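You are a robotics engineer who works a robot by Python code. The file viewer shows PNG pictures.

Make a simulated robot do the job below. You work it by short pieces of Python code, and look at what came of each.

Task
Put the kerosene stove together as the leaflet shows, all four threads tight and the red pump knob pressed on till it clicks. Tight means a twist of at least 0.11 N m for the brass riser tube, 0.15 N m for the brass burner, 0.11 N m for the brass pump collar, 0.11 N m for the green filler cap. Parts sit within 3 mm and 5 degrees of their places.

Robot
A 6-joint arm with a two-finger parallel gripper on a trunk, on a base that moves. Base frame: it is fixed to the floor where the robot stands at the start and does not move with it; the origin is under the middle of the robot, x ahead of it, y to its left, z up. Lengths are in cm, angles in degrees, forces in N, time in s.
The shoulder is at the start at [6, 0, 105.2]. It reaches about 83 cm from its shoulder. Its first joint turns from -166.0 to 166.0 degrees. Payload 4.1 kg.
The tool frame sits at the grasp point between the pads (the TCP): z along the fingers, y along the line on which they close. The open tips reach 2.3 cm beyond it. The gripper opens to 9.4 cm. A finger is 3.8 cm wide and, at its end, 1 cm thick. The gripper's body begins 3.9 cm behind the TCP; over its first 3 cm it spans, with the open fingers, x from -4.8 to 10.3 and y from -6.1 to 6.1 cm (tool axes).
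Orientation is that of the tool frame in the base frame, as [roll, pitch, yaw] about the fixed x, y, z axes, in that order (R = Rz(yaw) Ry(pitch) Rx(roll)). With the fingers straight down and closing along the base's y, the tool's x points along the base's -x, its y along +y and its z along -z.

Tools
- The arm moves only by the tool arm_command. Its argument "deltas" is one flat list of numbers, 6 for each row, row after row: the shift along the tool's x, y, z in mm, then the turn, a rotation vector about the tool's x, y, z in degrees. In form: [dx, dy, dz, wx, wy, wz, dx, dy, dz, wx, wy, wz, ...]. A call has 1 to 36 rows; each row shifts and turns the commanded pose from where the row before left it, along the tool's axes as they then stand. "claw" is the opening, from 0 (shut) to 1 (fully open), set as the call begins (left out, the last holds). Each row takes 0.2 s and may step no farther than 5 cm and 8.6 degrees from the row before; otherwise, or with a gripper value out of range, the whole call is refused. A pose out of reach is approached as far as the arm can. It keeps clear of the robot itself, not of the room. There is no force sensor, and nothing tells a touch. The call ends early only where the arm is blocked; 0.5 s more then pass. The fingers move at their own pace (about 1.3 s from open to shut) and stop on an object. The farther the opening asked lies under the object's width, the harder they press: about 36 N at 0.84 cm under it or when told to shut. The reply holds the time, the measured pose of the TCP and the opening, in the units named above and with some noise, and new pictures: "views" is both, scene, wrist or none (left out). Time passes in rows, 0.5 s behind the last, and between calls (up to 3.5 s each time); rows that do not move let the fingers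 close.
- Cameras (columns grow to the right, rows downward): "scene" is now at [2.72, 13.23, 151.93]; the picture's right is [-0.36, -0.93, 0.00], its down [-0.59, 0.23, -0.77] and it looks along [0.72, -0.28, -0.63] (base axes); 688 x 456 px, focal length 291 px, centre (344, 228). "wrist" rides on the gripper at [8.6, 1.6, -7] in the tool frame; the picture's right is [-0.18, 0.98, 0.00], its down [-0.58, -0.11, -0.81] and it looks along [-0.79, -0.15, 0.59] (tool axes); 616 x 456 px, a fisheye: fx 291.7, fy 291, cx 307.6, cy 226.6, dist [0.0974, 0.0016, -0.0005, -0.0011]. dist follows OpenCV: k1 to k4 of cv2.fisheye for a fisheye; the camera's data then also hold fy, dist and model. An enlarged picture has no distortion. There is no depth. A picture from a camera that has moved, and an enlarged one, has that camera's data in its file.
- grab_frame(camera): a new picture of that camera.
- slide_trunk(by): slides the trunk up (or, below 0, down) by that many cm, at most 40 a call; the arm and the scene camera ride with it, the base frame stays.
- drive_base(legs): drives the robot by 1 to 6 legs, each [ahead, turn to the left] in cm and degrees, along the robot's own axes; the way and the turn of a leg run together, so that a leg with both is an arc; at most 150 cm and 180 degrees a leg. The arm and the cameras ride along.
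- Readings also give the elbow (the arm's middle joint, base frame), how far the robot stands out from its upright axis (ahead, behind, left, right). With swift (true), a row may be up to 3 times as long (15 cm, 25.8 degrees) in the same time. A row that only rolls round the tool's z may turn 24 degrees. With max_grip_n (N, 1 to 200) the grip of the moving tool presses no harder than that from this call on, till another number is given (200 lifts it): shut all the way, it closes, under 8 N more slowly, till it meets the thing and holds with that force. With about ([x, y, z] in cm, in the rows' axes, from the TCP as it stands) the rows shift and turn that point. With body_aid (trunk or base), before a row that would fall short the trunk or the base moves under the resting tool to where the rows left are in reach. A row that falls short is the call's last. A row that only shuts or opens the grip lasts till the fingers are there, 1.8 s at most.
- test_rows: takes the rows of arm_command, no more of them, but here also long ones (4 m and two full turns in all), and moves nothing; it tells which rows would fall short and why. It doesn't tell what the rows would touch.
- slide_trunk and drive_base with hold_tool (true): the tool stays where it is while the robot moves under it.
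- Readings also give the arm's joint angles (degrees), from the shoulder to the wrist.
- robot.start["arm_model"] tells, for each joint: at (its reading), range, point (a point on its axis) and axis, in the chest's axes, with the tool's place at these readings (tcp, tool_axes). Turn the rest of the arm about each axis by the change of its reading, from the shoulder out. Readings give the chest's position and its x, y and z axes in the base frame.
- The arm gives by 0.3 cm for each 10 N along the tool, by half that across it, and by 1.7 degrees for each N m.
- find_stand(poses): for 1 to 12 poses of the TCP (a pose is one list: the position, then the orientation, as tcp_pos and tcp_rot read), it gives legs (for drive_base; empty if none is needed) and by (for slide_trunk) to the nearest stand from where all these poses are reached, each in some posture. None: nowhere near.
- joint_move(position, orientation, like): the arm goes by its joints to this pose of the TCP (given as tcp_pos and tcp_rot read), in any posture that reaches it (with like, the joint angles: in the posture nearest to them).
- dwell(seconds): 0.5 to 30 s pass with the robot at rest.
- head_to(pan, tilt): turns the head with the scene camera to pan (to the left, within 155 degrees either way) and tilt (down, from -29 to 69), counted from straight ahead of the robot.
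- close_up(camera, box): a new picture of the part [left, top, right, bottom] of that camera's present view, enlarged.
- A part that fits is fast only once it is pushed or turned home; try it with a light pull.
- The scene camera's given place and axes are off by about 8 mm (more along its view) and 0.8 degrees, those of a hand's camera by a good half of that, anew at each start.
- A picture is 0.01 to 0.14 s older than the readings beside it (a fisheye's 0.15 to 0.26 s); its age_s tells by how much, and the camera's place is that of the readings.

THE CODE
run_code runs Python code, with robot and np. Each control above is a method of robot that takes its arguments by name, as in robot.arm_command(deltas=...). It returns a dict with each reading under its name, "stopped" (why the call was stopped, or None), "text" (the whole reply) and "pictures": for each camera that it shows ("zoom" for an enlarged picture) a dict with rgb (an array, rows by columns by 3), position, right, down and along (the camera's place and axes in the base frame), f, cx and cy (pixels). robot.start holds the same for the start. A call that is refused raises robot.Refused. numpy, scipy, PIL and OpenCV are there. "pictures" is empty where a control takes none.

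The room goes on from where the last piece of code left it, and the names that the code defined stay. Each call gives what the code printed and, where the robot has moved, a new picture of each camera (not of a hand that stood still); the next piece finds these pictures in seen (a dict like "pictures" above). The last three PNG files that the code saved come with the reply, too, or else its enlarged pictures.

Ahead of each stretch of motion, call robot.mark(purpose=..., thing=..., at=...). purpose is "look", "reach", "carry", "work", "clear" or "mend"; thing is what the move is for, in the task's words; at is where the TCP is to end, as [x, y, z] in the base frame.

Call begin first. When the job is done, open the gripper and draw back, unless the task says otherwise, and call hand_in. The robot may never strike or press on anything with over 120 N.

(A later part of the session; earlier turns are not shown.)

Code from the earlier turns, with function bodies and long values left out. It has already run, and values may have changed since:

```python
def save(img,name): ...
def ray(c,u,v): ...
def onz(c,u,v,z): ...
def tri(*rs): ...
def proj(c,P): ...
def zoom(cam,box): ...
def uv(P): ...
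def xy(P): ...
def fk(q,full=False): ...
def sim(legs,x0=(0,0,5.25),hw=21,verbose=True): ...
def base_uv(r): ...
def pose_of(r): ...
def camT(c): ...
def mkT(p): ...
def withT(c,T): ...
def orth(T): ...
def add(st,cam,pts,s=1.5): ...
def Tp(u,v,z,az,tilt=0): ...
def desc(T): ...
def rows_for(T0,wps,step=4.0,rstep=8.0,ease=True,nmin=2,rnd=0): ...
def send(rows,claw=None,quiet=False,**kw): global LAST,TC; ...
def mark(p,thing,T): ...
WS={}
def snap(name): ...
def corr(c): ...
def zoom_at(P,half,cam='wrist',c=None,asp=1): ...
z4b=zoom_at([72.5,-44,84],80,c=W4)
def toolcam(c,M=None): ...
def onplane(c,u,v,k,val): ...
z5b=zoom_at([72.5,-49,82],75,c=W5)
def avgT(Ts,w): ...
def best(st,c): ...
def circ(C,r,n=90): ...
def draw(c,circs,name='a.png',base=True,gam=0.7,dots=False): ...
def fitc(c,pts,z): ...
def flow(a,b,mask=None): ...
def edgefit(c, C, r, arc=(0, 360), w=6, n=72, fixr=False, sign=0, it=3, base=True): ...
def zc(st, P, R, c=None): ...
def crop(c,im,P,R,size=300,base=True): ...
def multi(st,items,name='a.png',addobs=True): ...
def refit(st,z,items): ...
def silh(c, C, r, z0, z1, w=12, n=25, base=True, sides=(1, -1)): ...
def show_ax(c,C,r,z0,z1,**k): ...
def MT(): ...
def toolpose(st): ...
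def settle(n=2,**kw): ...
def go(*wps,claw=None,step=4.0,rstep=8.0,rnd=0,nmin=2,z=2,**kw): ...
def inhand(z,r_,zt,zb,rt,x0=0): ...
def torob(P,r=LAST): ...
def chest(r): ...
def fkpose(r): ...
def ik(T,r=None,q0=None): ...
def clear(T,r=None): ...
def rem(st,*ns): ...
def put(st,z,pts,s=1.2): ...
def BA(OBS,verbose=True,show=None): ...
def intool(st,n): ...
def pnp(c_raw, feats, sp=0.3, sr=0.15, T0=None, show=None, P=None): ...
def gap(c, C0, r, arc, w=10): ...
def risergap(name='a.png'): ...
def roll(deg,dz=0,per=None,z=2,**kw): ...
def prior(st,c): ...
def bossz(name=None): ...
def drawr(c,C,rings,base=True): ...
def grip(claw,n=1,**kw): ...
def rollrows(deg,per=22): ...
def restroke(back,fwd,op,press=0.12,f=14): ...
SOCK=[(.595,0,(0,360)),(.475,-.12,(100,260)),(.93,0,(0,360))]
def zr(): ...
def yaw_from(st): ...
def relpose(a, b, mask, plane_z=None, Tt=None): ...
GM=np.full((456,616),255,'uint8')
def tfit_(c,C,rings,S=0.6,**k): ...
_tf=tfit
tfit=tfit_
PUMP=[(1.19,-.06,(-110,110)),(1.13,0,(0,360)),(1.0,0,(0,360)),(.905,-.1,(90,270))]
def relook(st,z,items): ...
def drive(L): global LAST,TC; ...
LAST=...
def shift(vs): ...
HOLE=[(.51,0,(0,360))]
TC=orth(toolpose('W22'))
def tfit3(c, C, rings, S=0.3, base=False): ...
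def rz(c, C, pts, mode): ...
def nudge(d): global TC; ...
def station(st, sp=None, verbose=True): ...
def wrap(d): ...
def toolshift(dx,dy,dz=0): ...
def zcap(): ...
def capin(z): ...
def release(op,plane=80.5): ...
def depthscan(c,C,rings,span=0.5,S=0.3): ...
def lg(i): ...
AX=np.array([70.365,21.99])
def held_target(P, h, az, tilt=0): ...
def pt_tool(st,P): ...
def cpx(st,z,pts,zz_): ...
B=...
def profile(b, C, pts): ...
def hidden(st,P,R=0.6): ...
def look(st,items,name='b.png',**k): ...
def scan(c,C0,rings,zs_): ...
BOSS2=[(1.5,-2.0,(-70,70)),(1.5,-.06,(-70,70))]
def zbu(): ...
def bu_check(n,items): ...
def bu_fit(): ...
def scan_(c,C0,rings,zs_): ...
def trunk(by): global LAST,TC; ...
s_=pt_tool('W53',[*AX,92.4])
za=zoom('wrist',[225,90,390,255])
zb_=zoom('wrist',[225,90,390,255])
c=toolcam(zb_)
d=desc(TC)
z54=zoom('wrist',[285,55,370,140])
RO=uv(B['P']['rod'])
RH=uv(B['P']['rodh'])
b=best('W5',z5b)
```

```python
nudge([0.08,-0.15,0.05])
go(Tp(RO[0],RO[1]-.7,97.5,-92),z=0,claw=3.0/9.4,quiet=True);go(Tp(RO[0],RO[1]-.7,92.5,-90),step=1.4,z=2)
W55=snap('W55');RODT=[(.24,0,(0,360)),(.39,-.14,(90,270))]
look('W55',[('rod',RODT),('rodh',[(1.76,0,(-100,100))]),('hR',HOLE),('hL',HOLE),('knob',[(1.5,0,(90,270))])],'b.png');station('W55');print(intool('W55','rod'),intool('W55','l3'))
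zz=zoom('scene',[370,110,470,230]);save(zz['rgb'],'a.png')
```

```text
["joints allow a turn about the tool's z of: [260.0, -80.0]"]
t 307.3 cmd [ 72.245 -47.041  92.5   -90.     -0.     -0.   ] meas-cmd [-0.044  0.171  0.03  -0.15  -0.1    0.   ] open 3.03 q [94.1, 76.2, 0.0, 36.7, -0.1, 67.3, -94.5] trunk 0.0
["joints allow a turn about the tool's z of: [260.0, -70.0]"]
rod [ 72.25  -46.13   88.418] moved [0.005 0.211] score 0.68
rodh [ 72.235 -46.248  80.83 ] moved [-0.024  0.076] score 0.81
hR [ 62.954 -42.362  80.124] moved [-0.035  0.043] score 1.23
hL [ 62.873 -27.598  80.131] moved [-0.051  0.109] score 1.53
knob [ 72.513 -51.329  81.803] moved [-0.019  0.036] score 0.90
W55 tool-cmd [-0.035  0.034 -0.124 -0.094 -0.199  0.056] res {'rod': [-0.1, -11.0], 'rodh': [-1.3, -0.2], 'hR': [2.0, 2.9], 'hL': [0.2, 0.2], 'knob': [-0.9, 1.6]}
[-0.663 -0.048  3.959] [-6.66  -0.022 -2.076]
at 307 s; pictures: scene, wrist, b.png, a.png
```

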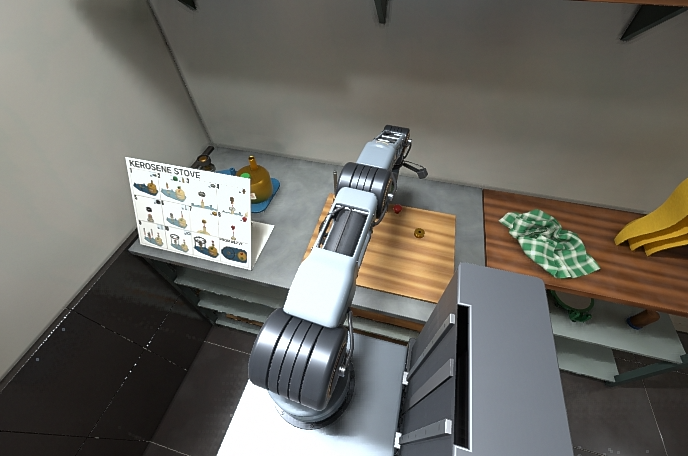

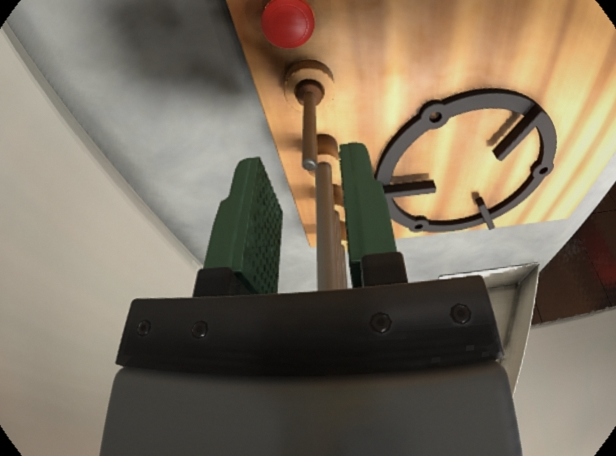

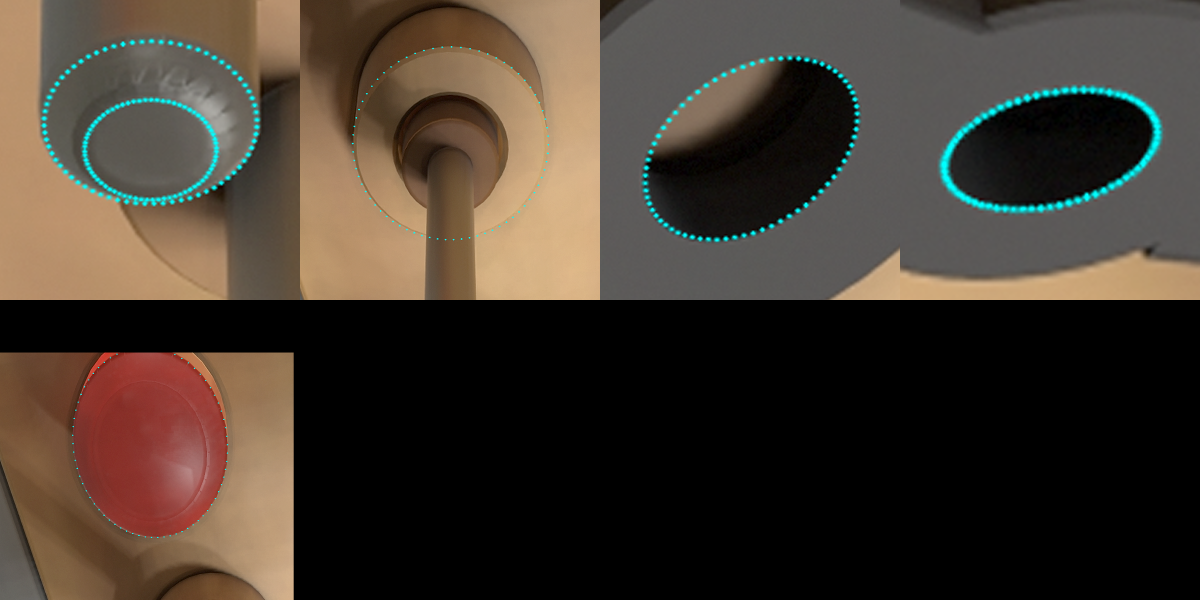

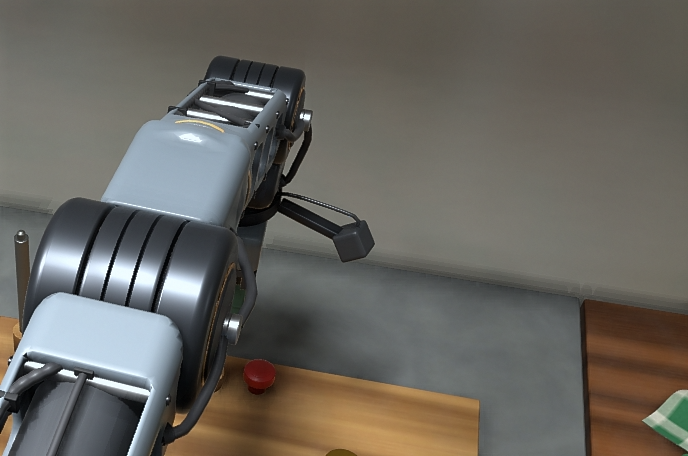

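```python
rem('W55','rod');station('W55');c_=intool('W55','rodh');print(c_)
go(toolshift(0,c_[1],3.6),step=1.0,z=1,quiet=True)
W56=snap('W56');look('W56',[('rodh',[(1.76,0,(-100,100))]),('hR',HOLE),('knob',[(1.5,0,(90,270))]),('hN',HOLE)],None);station('W56');print('holder',intool('W56','rodh'))
grip(0,n=3,max_grip_n=16)
z56=zoom('wrist',[250,70,370,250])
mark('carry','pump rod',Tp(72.93,3.13,98,-90))
d=desc(TC);go(Tp(d[0],d[1],d[2]+2.2,-90),step=.8,z=0,quiet=True);go(Tp(d[0]-.3,d[1]-.5,98,-90),Tp(71,-45,106.5,-90),rnd=1,z=2)
z57=zoom('wrist',[250,70,370,250]);save(np.hstack([z56['rgb'],z57['rgb']]),'a.png')
```

```text
W55 tool-cmd [-0.041  0.039 -0.054 -0.101 -0.156 -0.056] res {'rodh': [-0.7, -2.1], 'hR': [0.4, 1.2], 'hL': [0.0, -0.6], 'knob': [0.1, 0.7]}
[-0.69  -0.085 11.615]
["joints allow a turn about the tool's z of: [260.0, -70.0]"]
rodh [ 72.263 -46.383  80.83 ] moved [ 0.004 -0.059] score 0.62
hR [ 63.056 -42.538  80.124] moved [ 0.067 -0.133] score 1.43
knob [ 72.513 -51.434  81.803] moved [-0.019 -0.069] score 1.08
hN [ 50.369 -35.309  80.127] moved [ 0.158 -0.189] score 1.80
W56 tool-cmd [ 0.016  0.083  0.067 -0.121 -0.192 -0.032] res {'rodh': [0.2, -3.0], 'hR': [0.8, 1.0], 'knob': [-1.0, 1.2], 'hN': [-0.1, 0.2]}
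holder [-0.639  0.062  8.136]
t 311.0 cmd [ 72.331 -47.041  88.9   -90.     -0.      0.   ] meas-cmd [-0.005  0.242 -0.09  -0.15  -0.1    0.   ] open 0.67 q [94.1, 82.2, 0.0, 31.2, -0.1, 66.8, -94.5] trunk 0.0
["joints allow a turn about the tool's z of: [260.0, -70.0]"]
["joints allow a turn about the tool's z of: [260.0, -70.0]"]
t 314.2 cmd [ 71.  -45.  106.5 -90.   -0.   -0. ] meas-cmd [-0.206  0.23  -0.29  -0.25   0.     0.   ] open 0.65 q [92.2, 59.3, 0.0, 45.0, 0.0, 75.8, -92.6] trunk 0.0
["joints allow a turn about the tool's z of: [260.0, -80.0]"]
at 314 s; pictures: scene, wrist, a.png
```

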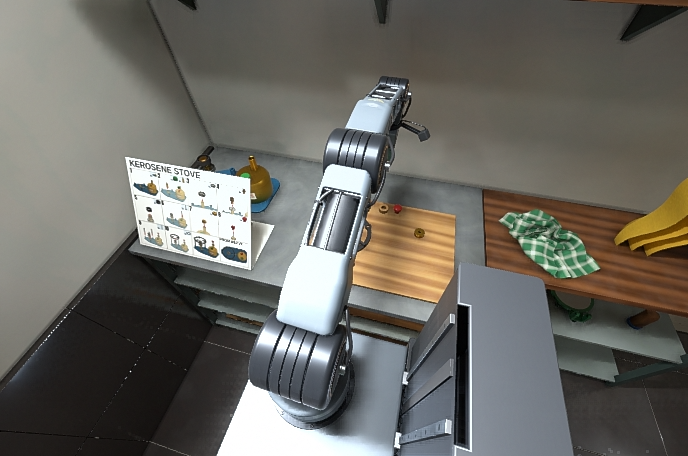

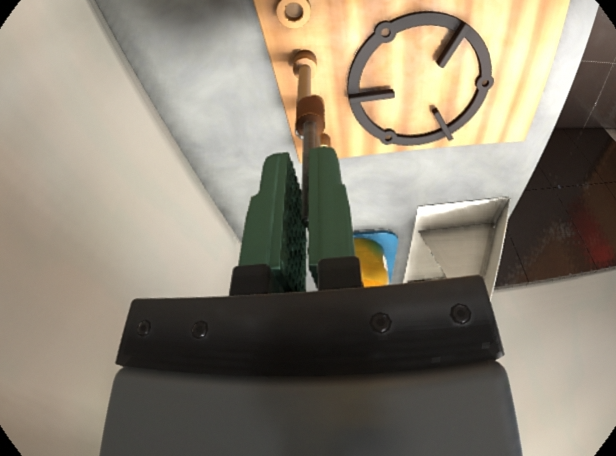

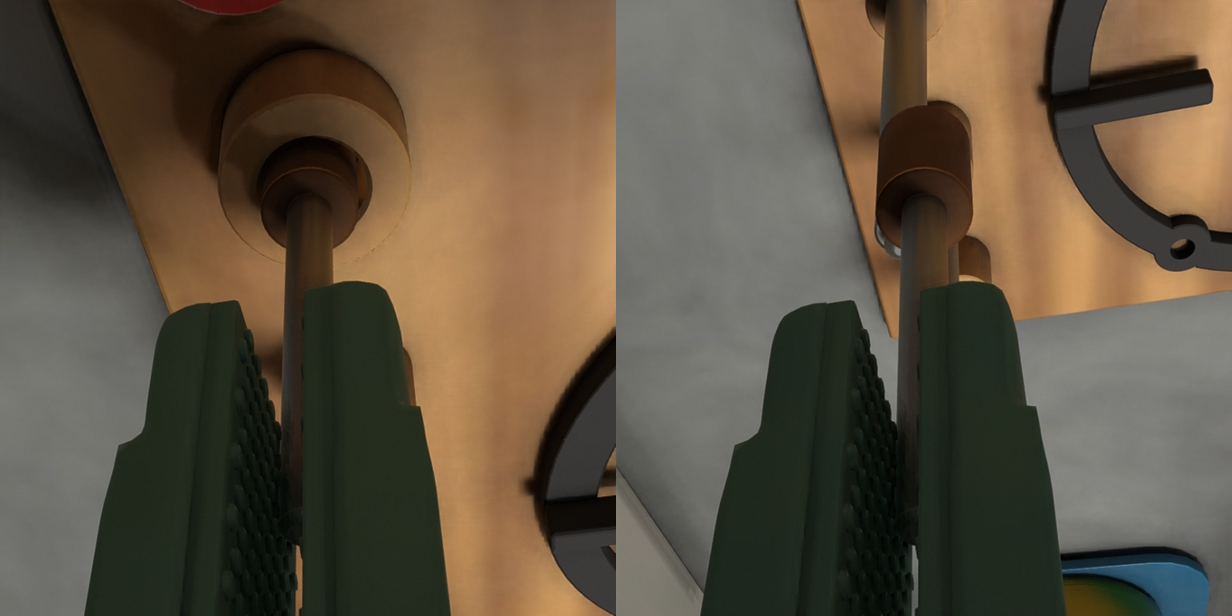

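```python
r=shift(1)
z58=zoom('wrist',[275,75,350,150]);c=toolcam(z58)
save(z58['rgb'],'c.png')
for z_ in (7.3,7.5,7.7): print(edgefit(c,[-.64-(z_-7.5)*.66,0,z_],.85,arc=(-120,120),w=10,base=False)[:3])
print(gap(c,[-.64,0,9.6],.85,(-50,50),w=14))
e1,e2=silh(c,[-.64,0,0],.85,7.9,9.0,base=False);be=(e1+e2)/2;print('piston r',9.72*np.sin((e1-e2)/2),'y at x=-.64',c['position'][1]+(-.64-c['position'][0])*np.tan(be))
```

```text
legs [[42.6, 0]] from 8.72 -47.6 89.36 to u 9.2
None base [ 9.409 -3.715] [ 9.378 -3.808] 88.95 88.9
TC [ 71.618  -1.494 106.5   -90.65   -0.      0.   ] meas-TC [-0.059  0.086 -0.22  -0.1    0.    -0.   ] [92.2, 59.3, 0.0, 45.0, -0.1, 75.8, -92.6]
chest z [0.0001, -0.0003, 1.0]
(array([-0.631, -0.012,  7.3  ]), np.float64(0.8572662148260001), 0.042161615448864924)
(array([-0.766, -0.037,  7.5  ]), np.float64(0.8695726981377871), 0.1071469459306412)
(array([-0.901, -0.062,  7.7  ]), np.float64(0.8816593215856716), 0.17421731564905996)
(array([-0.64 ,  0.152,  9.536]), 0.180075517649736)
piston r 0.8577196576362417 y at x=-.64 -0.015262392606962605
at 317 s; pictures: scene, wrist, c.png
```

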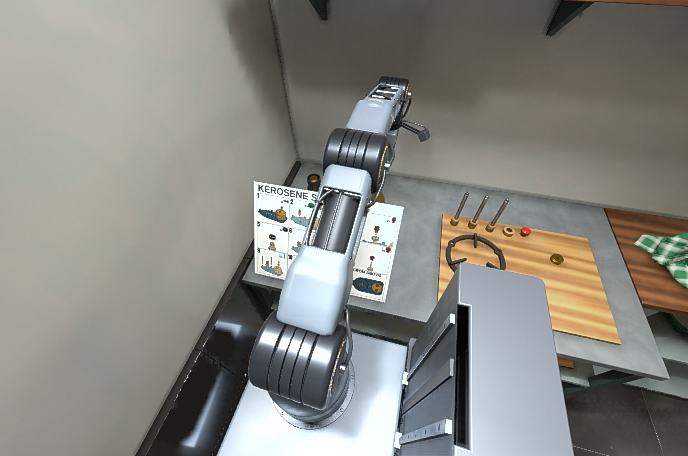

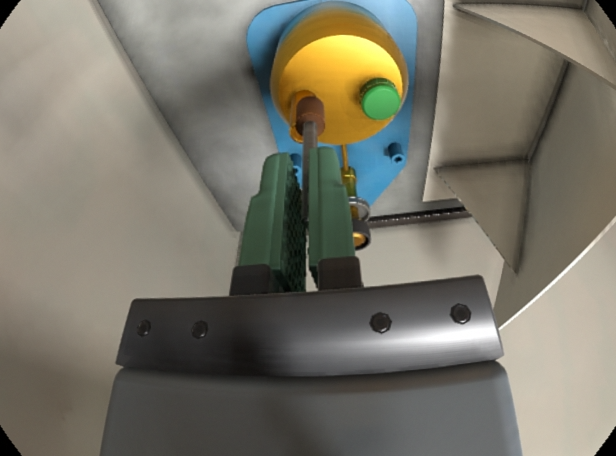

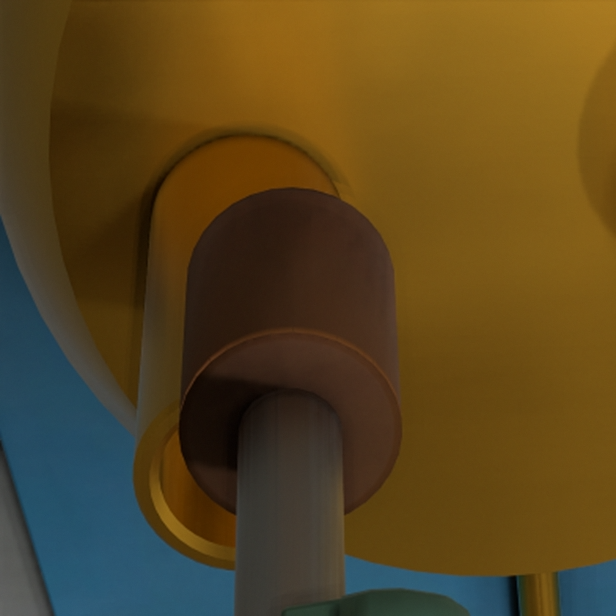

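```python
hr=[-0.64,-0.015,9.55];PP=uv(B['P']['pump'])
go(held_target([PP[0],PP[1],96.2],hr,-90),step=2,z=0,quiet=True);go(held_target([PP[0],PP[1],94.9],hr,-90),step=.45,z=3)
W57=snap('W57')
PUMPN=[(1.19,-.06,(-100,100)),(1.13,0,(-100,100)),(1.0,0,(-75,75))]
look('W57',[('pump',PUMPN),('sN',SOCK),('sF',SOCK),('boss',BOSS2)],'b.png');station('W57');print(intool('W57','pump'))
z=zoom('wrist',[270,55,355,140]);s_=intool('W57','pump');draw(toolcam(z),[(s_,1.13),(s_+[0,0,5.05],1.19),(hr,.857)],base=False);
```

```text
["joints allow a turn about the tool's z of: [260.0, -80.0]"]
t 319.8 cmd [ 72.912   2.494 104.45  -90.     -0.      0.   ] meas-cmd [-0.053  0.204 -0.25  -0.15  -0.2    0.101] open 0.65 q [88.5, 64.9, 0.0, 38.0, 0.0, 77.2, -89.4] trunk 0.0
["joints allow a turn about the tool's z of: [260.0, -80.0]"]
sF hidden
pump [72.862  3.248 93.953] moved [-0.065  0.114] score 0.77
sN [62.701 18.18  82.276] moved [-0.123  0.16 ] score 0.83
boss [70.252 22.2   81.488] moved [-0.117  0.208] score 1.07
W57 tool-cmd [ 0.092  0.032 -0.244 -0.159 -0.104 -0.036] res {'pump': [0.3, 0.1], 'sN': [0.1, 0.2], 'boss': [-1.1, -1.0]}
[-0.615  0.06  10.253]
at 320 s; pictures: scene, wrist, b.png, a.png
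```

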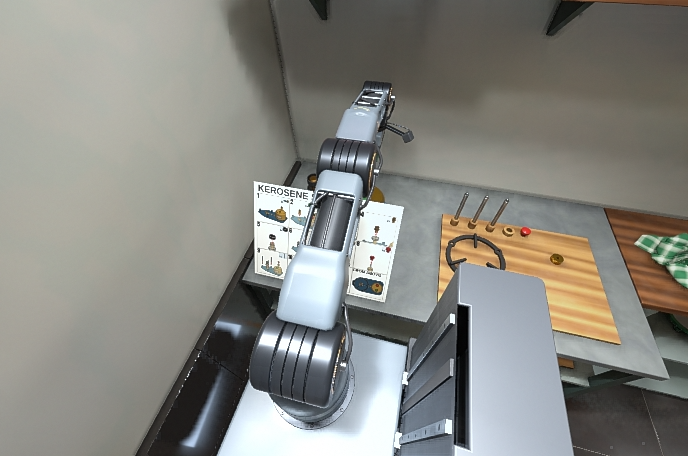

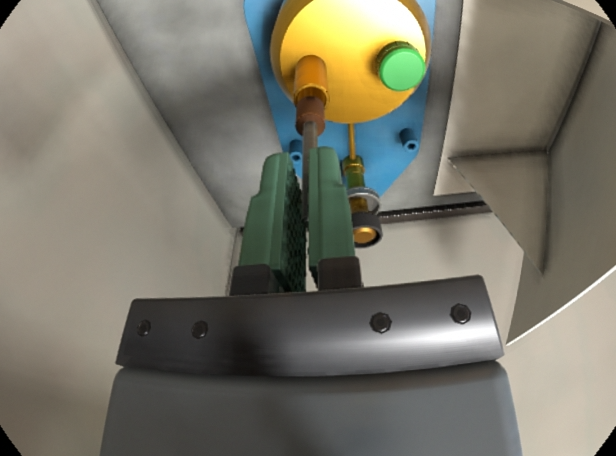

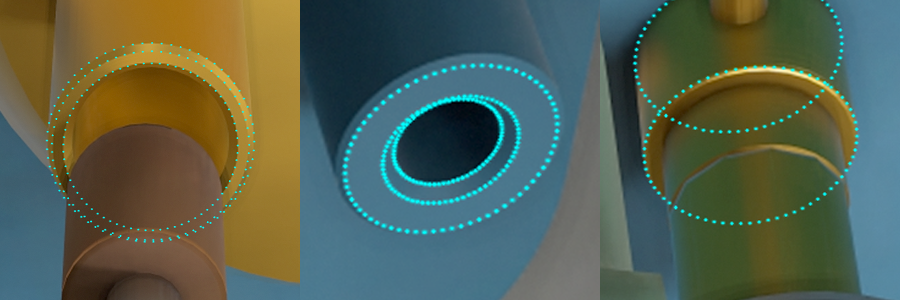

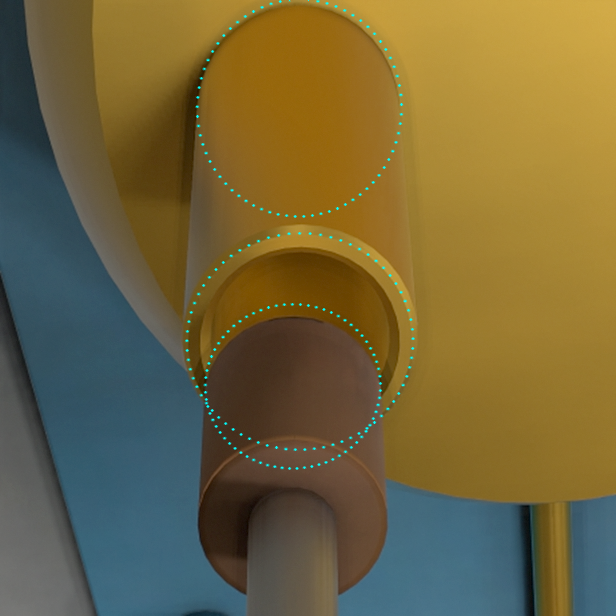

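```python
print(desc(TC))
print({k:v for k,v in LAST.items() if k not in('pictures',)})
```

```text
[ 72.912   2.494 104.45  -90.     -0.      0.   ]
{'stopped': None, 'text': "time_s: 319.8\ntcp_pos: [72.8, -3.98, 104.2]\ntcp_rot: [179.8, 0.1, -95.4]\nopening: 0.65\njoint angles: [88.5, 64.9, 0.0, 38.0, 0.0, 77.2, -89.4]\nelbow: [39.39, -1.3, 126.0]\njoints allow a turn about the tool's z of: [260.0, -80.0]\ntrunk travel left (down, up): [-59.0, 0.0]\nrobot x, y, heading: [9.02, -4.59, 83.7]\nstands out: [25.5, 25.5, 26.8, 68.3]\nchest position: [8.98, -4.65, 115.94]\nchest axes: [[0.1103, 0.9939, 0.0], [-0.9939, 0.1103, 0.0001], [0.0001, 0.0, 1.0]]\nhead pan, tilt: [-74.9, 52.1]", 'time_s': 319.8, 'tcp_pos': [72.8, -3.98, 104.2], 'tcp_rot': [179.8, 0.1, -95.4], 'opening': 0.65, 'joint angles': [88.5, 64.9, 0.0, 38.0, 0.0, 77.2, -89.4], 'elbow': [39.39, -1.3, 126.0], "joints allow a turn about the tool's z of": [260.0, -80.0], 'trunk travel left (down, up)': [-59.0, 0.0], 'robot x, y, heading': [9.02, -4.59, 83.7], 'stands out': [25.5, 25.5, 26.8, 68.3], 'chest position': [8.98, -4.65, 115.94], 'chest axes': [[0.1103, 0.9939, 0.0], [-0.9939, 0.1103, 0.0001], [0.0001, 0.0, 1.0]], 'head pan, tilt': [-74.9, 52.1]}
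at 320 s; pictures: none, as the robot has not moved
```

```python
c=robot.grab_frame(camera='wrist')['pictures']['wrist']
from PIL import Image
Image.fromarray(c['rgb']).resize((1232,912)).save('w.png')
```

```text
at 320 s; pictures: w.png
```

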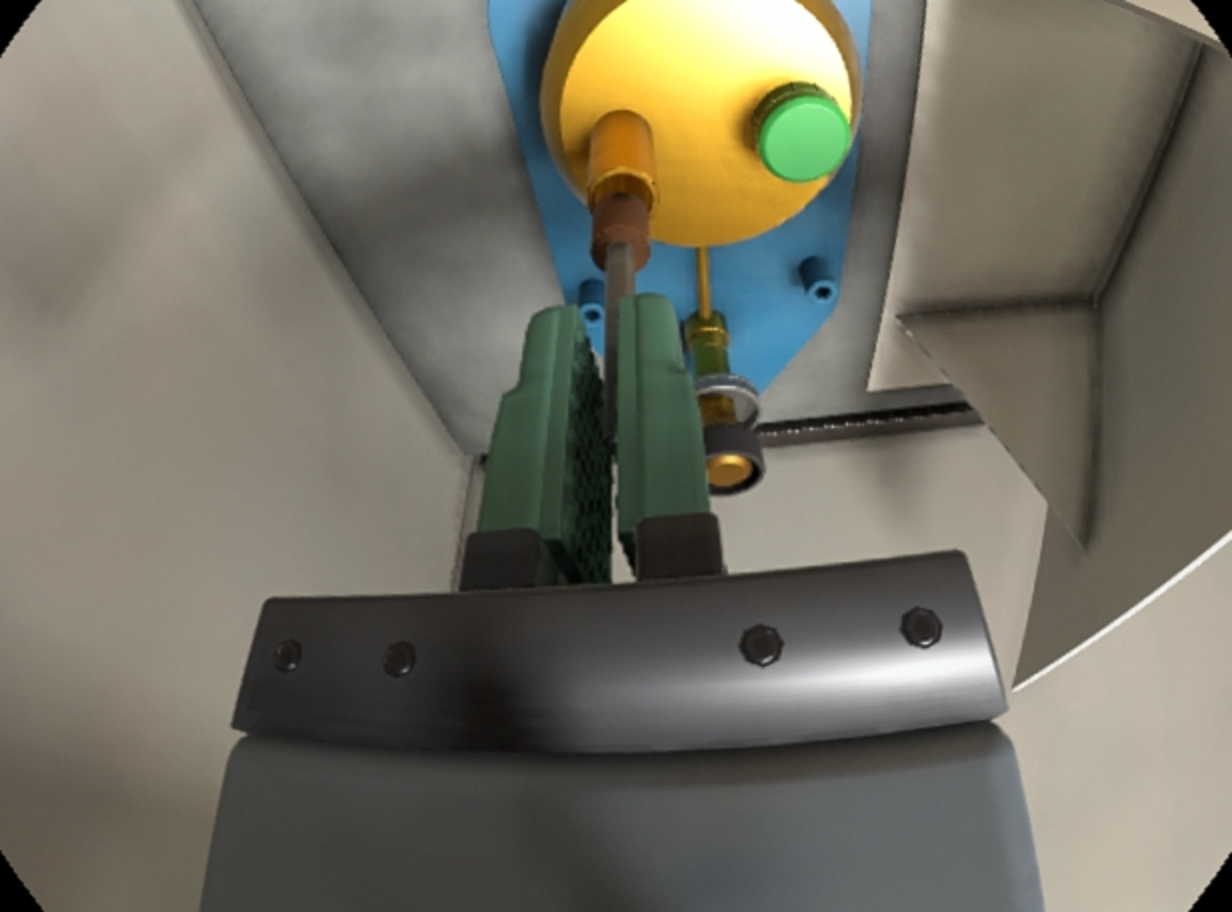

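```python
z0=zoom('wrist',[270,60,350,140]);Image.fromarray(z0['rgb']).save('a.png')
T=toolshift(0.025,0.075,1.4);mark('carry','pump rod',toolshift(0.025,0.075,5.8))
go(toolshift(0.025,0.075,0.4),T,step=0.35,z=2)
snap('W58');z1=zoom('wrist',[270,60,350,140]);Image.fromarray(z1['rgb']).save('b.png')
```

```text
t 321.5 cmd [ 72.837   2.469 103.05  -90.     -0.      0.   ] meas-cmd [-0.136  0.084 -0.18  -0.15   0.1    0.1  ] open 0.65 q [88.7, 64.9, 0.0, 40.5, 0.2, 74.5, -89.6] trunk 0.0
["joints allow a turn about the tool's z of: [260.0, -80.0]"]
at 322 s; pictures: scene, wrist, a.png, b.png
```

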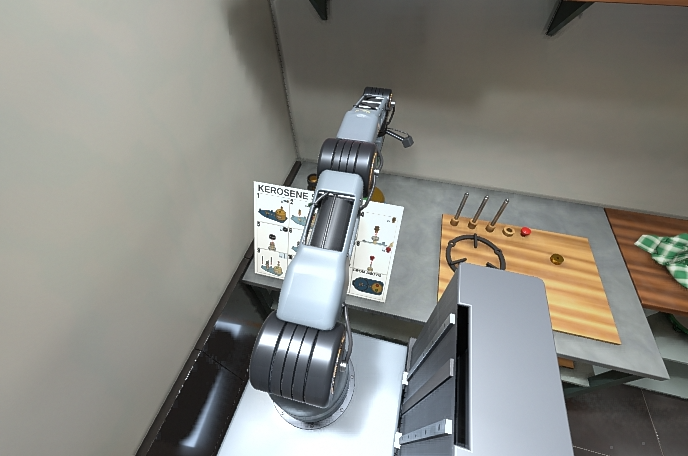

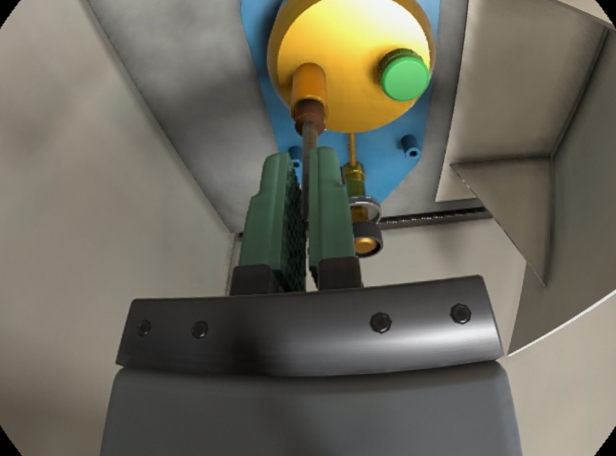

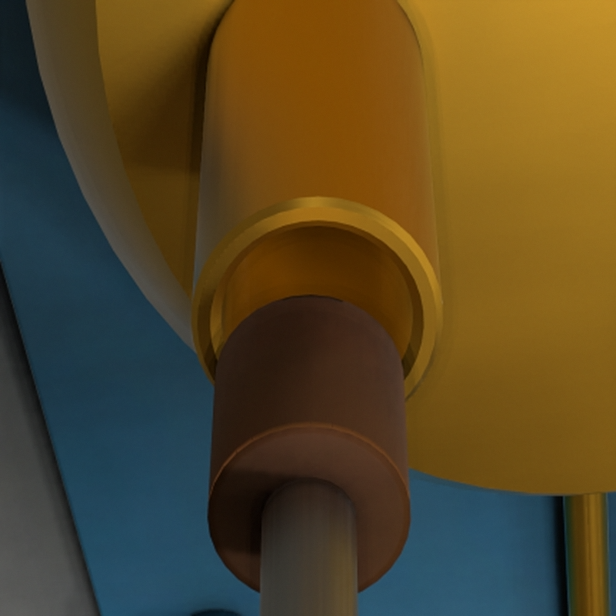

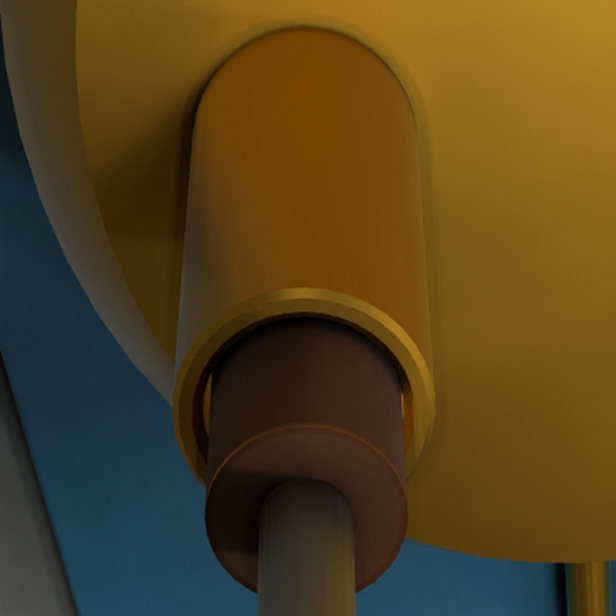

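```python
print(PUMP,PUMPN)
look('W58',[('pump',PUMPN),('boss2',BOSS2)] if 'boss2' in B['P'] else [('pump',PUMPN)],None,addobs=False)
print(list(B['P'].keys()))
a=zoom('wrist',[280,180,340,250]);
go(toolshift(0,0,3.6),toolshift(0,0,4.3),step=0.6,z=2)
snap('W59');b=zoom('wrist',[280,180,340,250]);c=zoom('wrist',[255,85,365,195])
save(np.hstack([a['rgb'],b['rgb']]),'a.png');save(c['rgb'],'b.png')
```

```text
[(1.19, -0.06, (-110, 110)), (1.13, 0, (0, 360)), (1.0, 0, (0, 360)), (0.905, -0.1, (90, 270))] [(1.19, -0.06, (-100, 100)), (1.13, 0, (-100, 100)), (1.0, 0, (-75, 75))]
pump [72.882  3.198 93.953] moved [-0.045  0.064] score 0.91
['bFL', 'bFR', 'bNL', 'boss', 'burner', 'collar', 'cup', 'fill', 'flame', 'hL', 'hN', 'hR', 'knob', 'l1', 'l2', 'l3', 'lTR', 'pump', 'riser', 'rod', 'rodh', 'rtop', 'sF', 'sL', 'sN', 'stud']
t 323.8 cmd [ 72.837   2.469  98.75  -90.     -0.      0.   ] meas-cmd [-0.013  0.056 -0.22  -0.05   0.     0.   ] open 0.65 q [88.6, 68.5, 0.0, 41.0, 0.1, 70.5, -89.6] trunk 0.0
["joints allow a turn about the tool's z of: [260.0, -80.0]"]
at 324 s; pictures: scene, wrist, a.png, b.png
```

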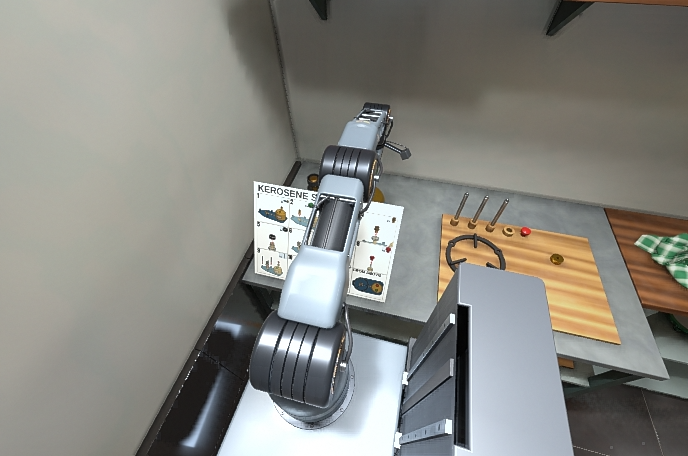

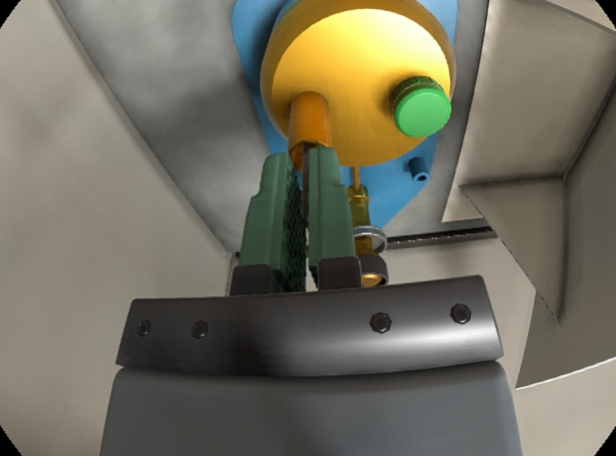

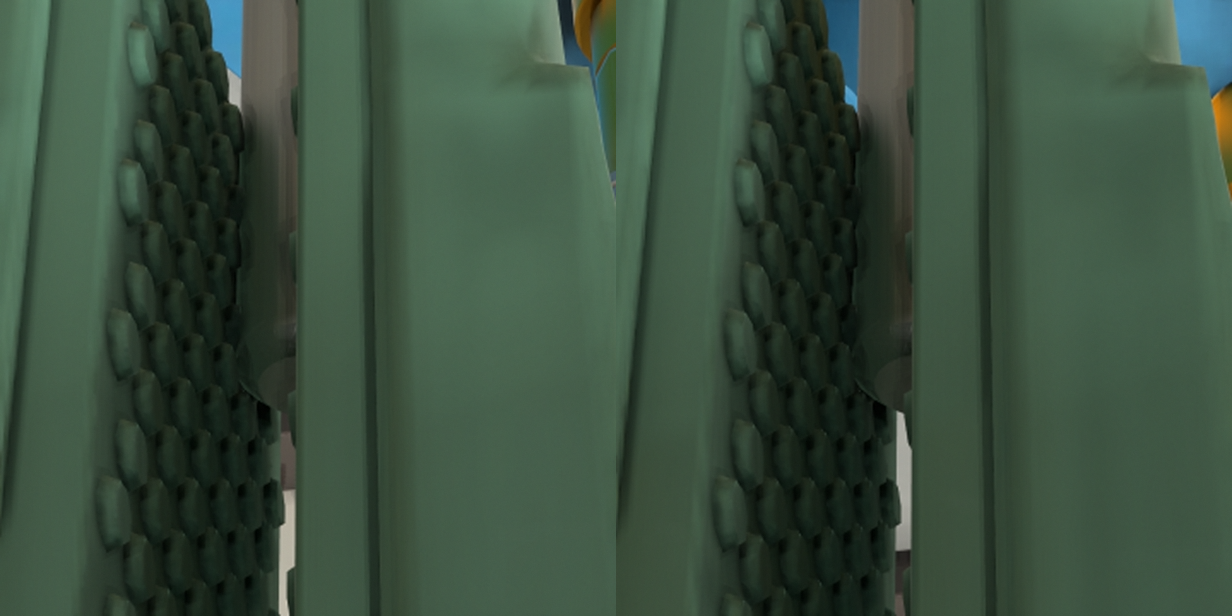

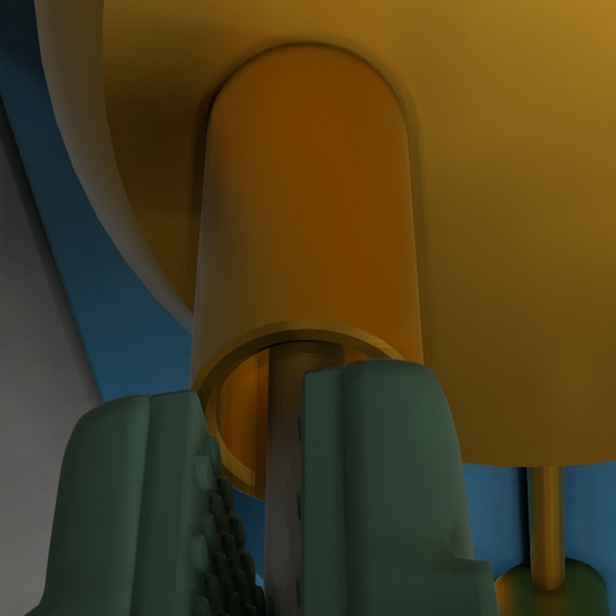

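```python
tc=toolcam(c);print(gap(tc,[-0.64,-0.015,4.55],1.13,(-70,70)))
go(toolshift(0,0,0.5),step=0.25,z=2)
snap('W60');b2=zoom('wrist',[280,180,340,250]);c2=zoom('wrist',[255,85,365,195])
print(gap(toolcam(c2),[-0.64,-0.015,4.05],1.13,(-50,50)))
print(relpose(WS['W59']['cam'],WS['W60']['cam'],GM,85,WS['W59']['TC']))
save(np.hstack([b['rgb'],b2['rgb']]),'a.png');save(np.hstack([c['rgb'],c2['rgb']]),'b.png')
```

```text
(array([-0.64 , -0.035,  4.457]), 0.21269606954206544)
t 325.1 cmd [ 72.837   2.469  98.25  -90.     -0.      0.   ] meas-cmd [ 0.053  0.001  0.24  -0.05   0.1    0.1  ] open 0.65 q [88.7, 68.8, 0.0, 40.7, 0.1, 70.6, -89.6] trunk 0.0
["joints allow a turn about the tool's z of: [260.0, -80.0]"]
(array([-0.64 ,  0.147,  4.235]), 0.13153898052218493)
(array([-0.004, -0.068,  0.086, -0.113,  0.027, -0.071]), 94, np.float64(0.233053338355532))
at 325 s; pictures: scene, wrist, a.png, b.png
```

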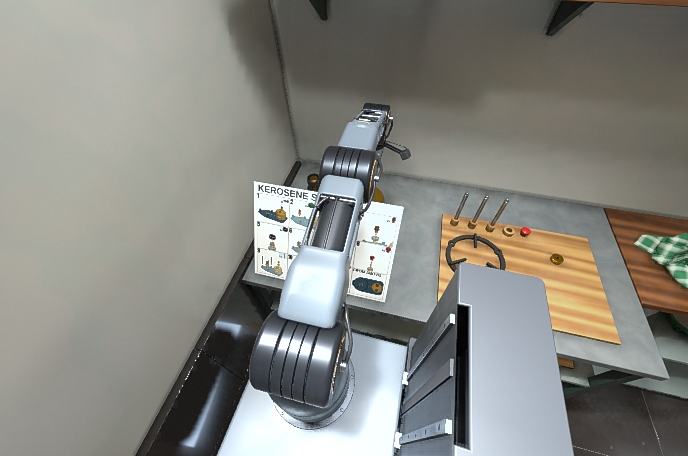

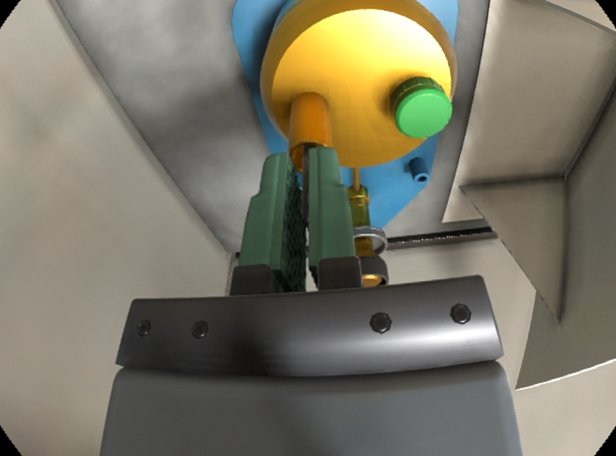

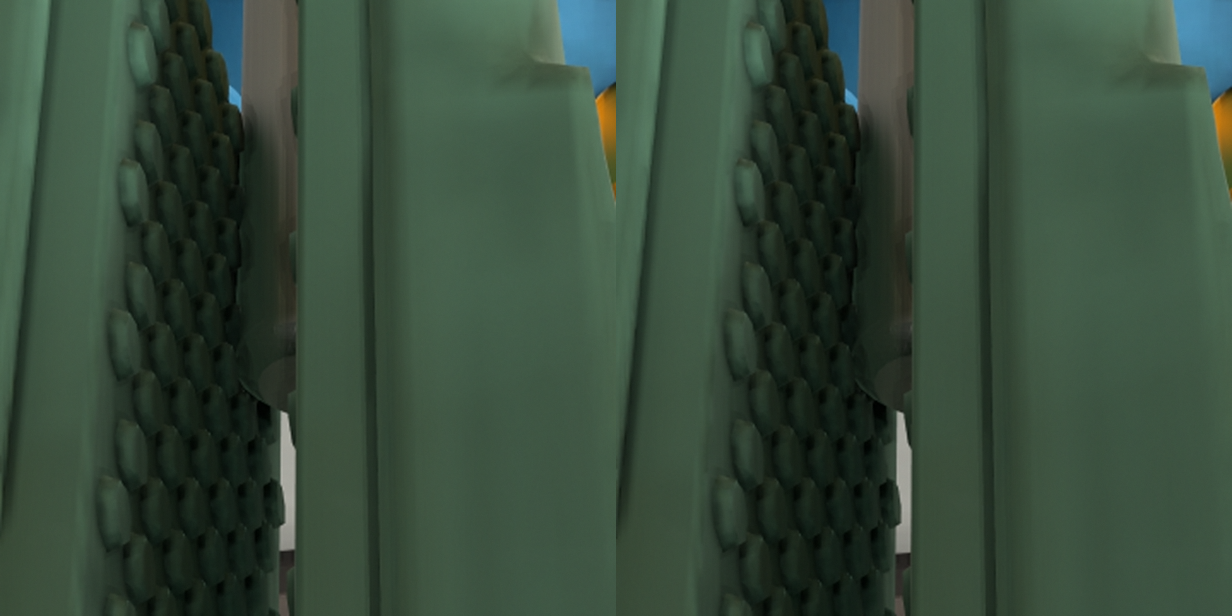

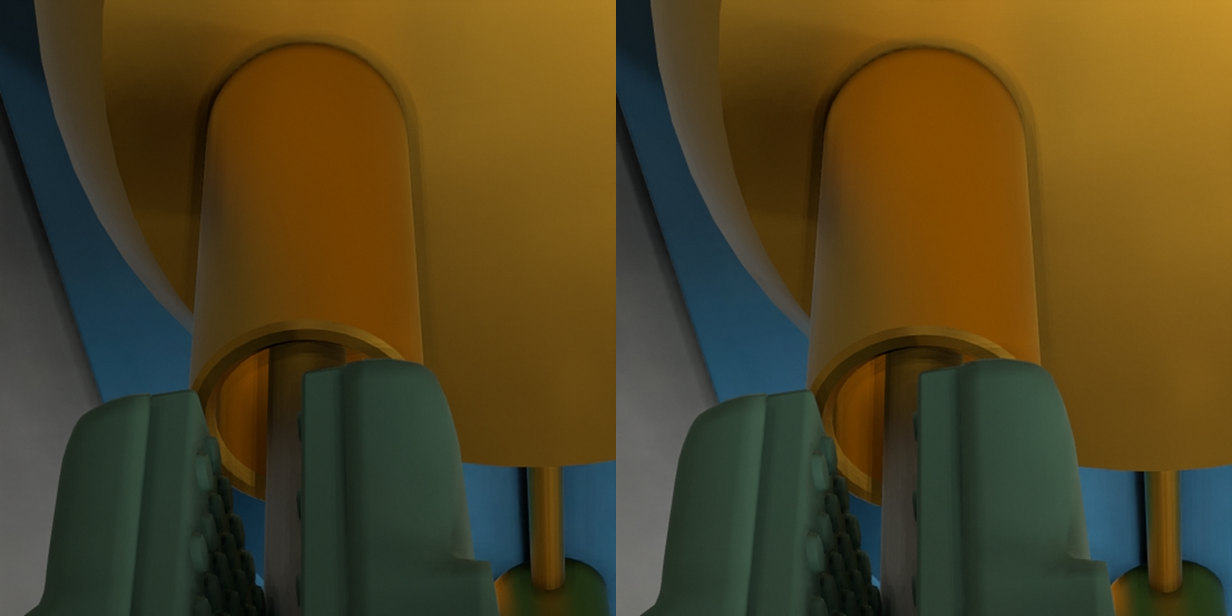

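```python
T=Tp(72.0,1.5,104.5,-90)
mark('clear','pump rod',T)
send(np.array([[0,0,-2.0,0,0,0],[0,0,-1.5,0,0,0]]),claw=5.2/9.4,quiet=True)
go(toolshift(0,0,-3.5),T,step=2.5,rnd=1,z=3)
snap('W61')
o=look('W61',[('pump',PUMPN),('sN',SOCK),('sF',SOCK)],'a.png');station('W61')
z=zc('W61',[72.93,3.13,96],4);save(z['rgb'],'b.png')
```

```text
["joints allow a turn about the tool's z of: [260.0, -80.0]"]
t 327.9 cmd [ 72.    1.5 104.5 -90.   -0.    0. ] meas-cmd [-0.14   0.152 -0.33  -0.05   0.1   -0.   ] open 5.23 q [89.4, 61.1, 0.0, 45.3, 0.0, 73.6, -90.3] trunk 0.0
["joints allow a turn about the tool's z of: [260.0, -80.0]"]
sN hidden
pump [72.924  3.212 93.953] moved [-0.003  0.079] score 0.84
sF [77.535 17.587 82.251] moved [-0.066  0.109] score 0.77
W61 tool-cmd [-0.029  0.049 -0.255 -0.137  0.076 -0.048] res {'pump': [0.9, -0.1], 'sF': [-2.2, -0.1]}
at 328 s; pictures: scene, wrist, a.png, b.png
```

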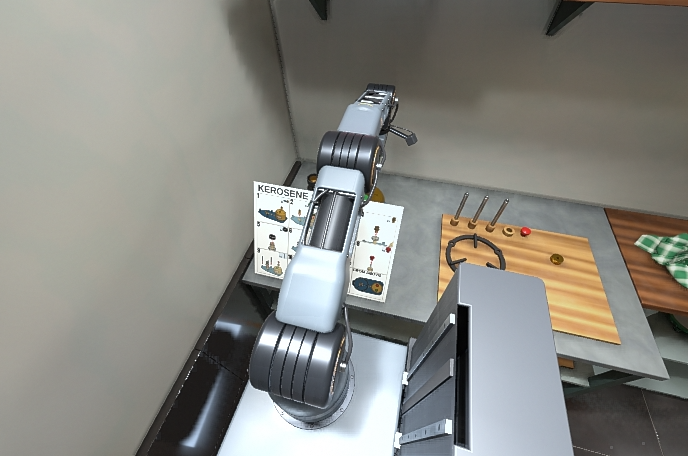

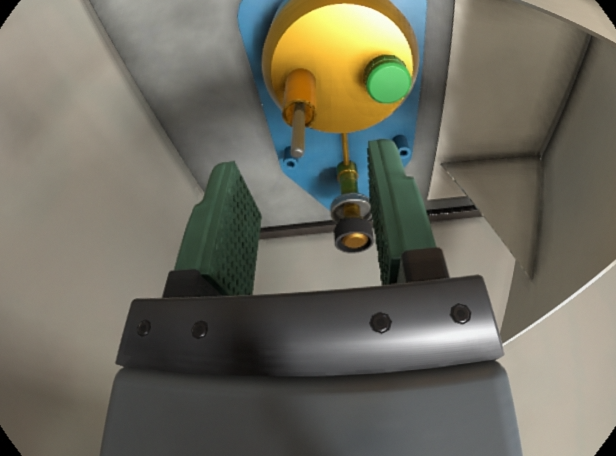

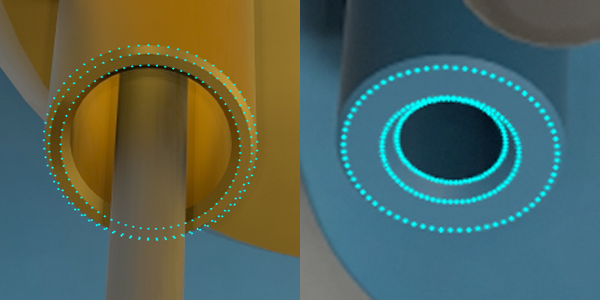

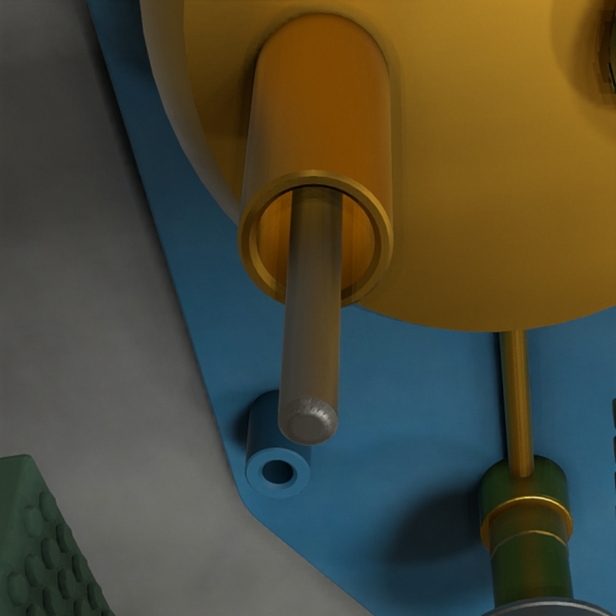

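```python
z=zc('W61',[72.93,3.13,98.1],1.0);b=best('W61',z)
C,r,e,px=edgefit(b,[72.93,3.13,97.95],0.39,arc=(85,275),w=25);print(C,r,e)
for zz in (97.9,98.0,98.1,98.2):
    C2,sc,px=tfit(b,[72.93,3.13,zz],[(0.39,-0.15,(90,270)),(0.235,0,(0,360))]);print(C2,sc)
save(np.hstack([z['rgb'],drawr(b,C2,[(0.39,-0.15,0),(0.235,0,0)])]),'a.png')
print(B['P']['collar'],uv(B['P']['collar']))
```

```text
[72.935  3.153 97.95 ] 0.40108872177080634 0.22151374998023093
[72.981  3.344 97.9  ] 0.5308290204195981
[72.965  3.249 98.   ] 0.545515472713534
[73.481  3.779 98.1  ] 0.6297550812393807
[73.45   3.733 98.2  ] 0.6479541582971521
[ 58.293 -65.744  80.764] [ 64.064 -60.134  80.764]
at 328 s; pictures: a.png
```

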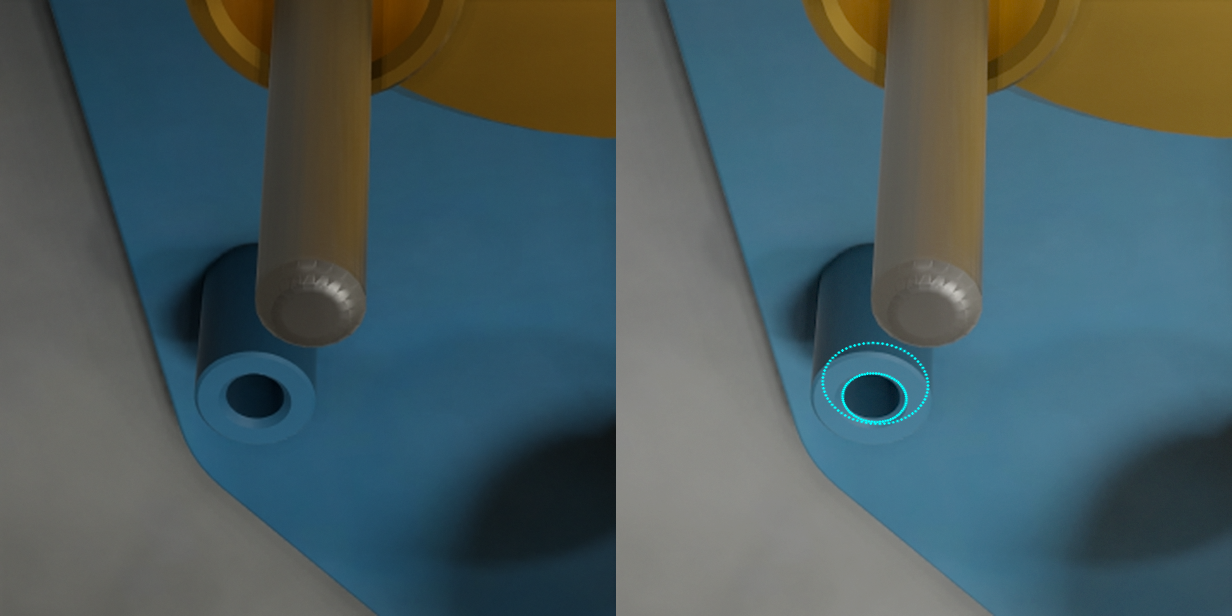

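```python
B['P']['rodtop']=xy([72.935,3.153,98.12])
mark('reach','brass pump collar',Tp(64.06,-60.13,81.9,-60))
r=shift(-34)
for T in (Tp(64.06,-60.13,90,-60),Tp(64.06,-60.13,81.85,-60)): print(clear(T))
```

```text
legs [[-36.2, 0]] from 9.39 -3.8 88.93 to u 8.83
None base [  8.668 -40.457] [  8.673 -40.948] 88.65 89.0
TC [ 71.202 -35.425 104.5   -90.038  -0.      0.   ] meas-TC [-0.041  0.089 -0.25  -0.012  0.1    0.1  ] [89.5, 61.0, 0.0, 45.4, 0.1, 73.6, -90.4]
chest z [0.0, -0.0013, 1.0]
(array([ 113.,   70.,    0.,   53.,   -0.,   57., -144.]), np.float64(0.0), 'forearm', np.float64(46.0), 'elbow', np.float64(45.3), 'upper', np.float64(45.1))
(array([ 114.,   82.,    0.,   44.,   -0.,   54., -144.]), np.float64(0.0), 'forearm', np.float64(44.2), 'elbow', np.float64(43.1), 'upper', np.float64(43.1))
at 330 s; pictures: scene, wrist
```

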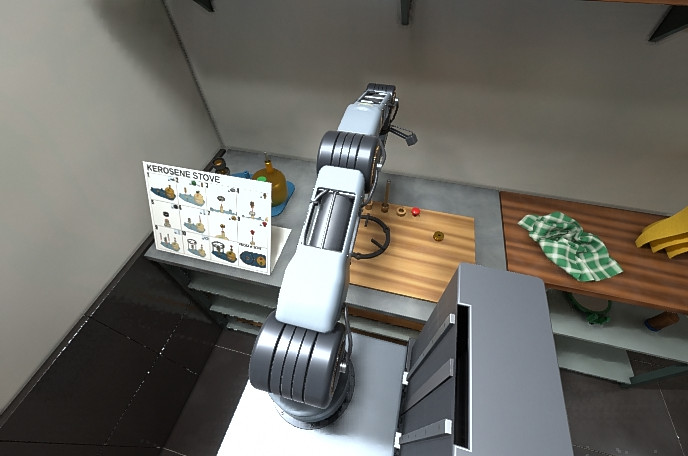

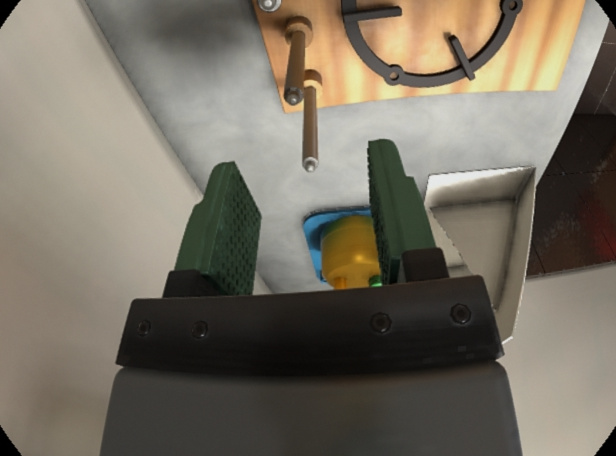

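```python
snap('W62')
print(HOLE)
o=look('W62',[('hL',HOLE),('hN',HOLE)],'a.png');station('W62')
Z62={}
for n in ('l1','l2','l3'):
    P=uv(B['P'][n]);print(n,P);Z62[n]=zc('W62',P,1.3)
Z62['h1']=zc('W62',[72.3,-28.35,82],2.5);Z62['h2']=zc('W62',[72.24,-34.32,82],2.5)
save(np.hstack([Z62['l1']['rgb'],Z62['l2']['rgb']]),'b.png');save(np.hstack([Z62['h1']['rgb'],Z62['h2']['rgb']]),'c.png')
```

```text
[(0.51, 0, (0, 360))]
hL [ 63.224 -28.009  80.131] moved [ 0.301 -0.302] score 0.53
hN [ 50.72  -35.676  80.127] moved [ 0.509 -0.556] score 0.37
W62 tool-cmd [-0.212  0.27  -0.084 -0.082 -0.127  0.149] res {'hL': [0.1, -1.5], 'hN': [1.4, 18.8]}
l1 [ 72.301 -28.353  94.486]
l2 [ 72.243 -34.32   94.514]
l3 [ 72.251 -40.349  94.458]
at 330 s; pictures: a.png, b.png, c.png
```

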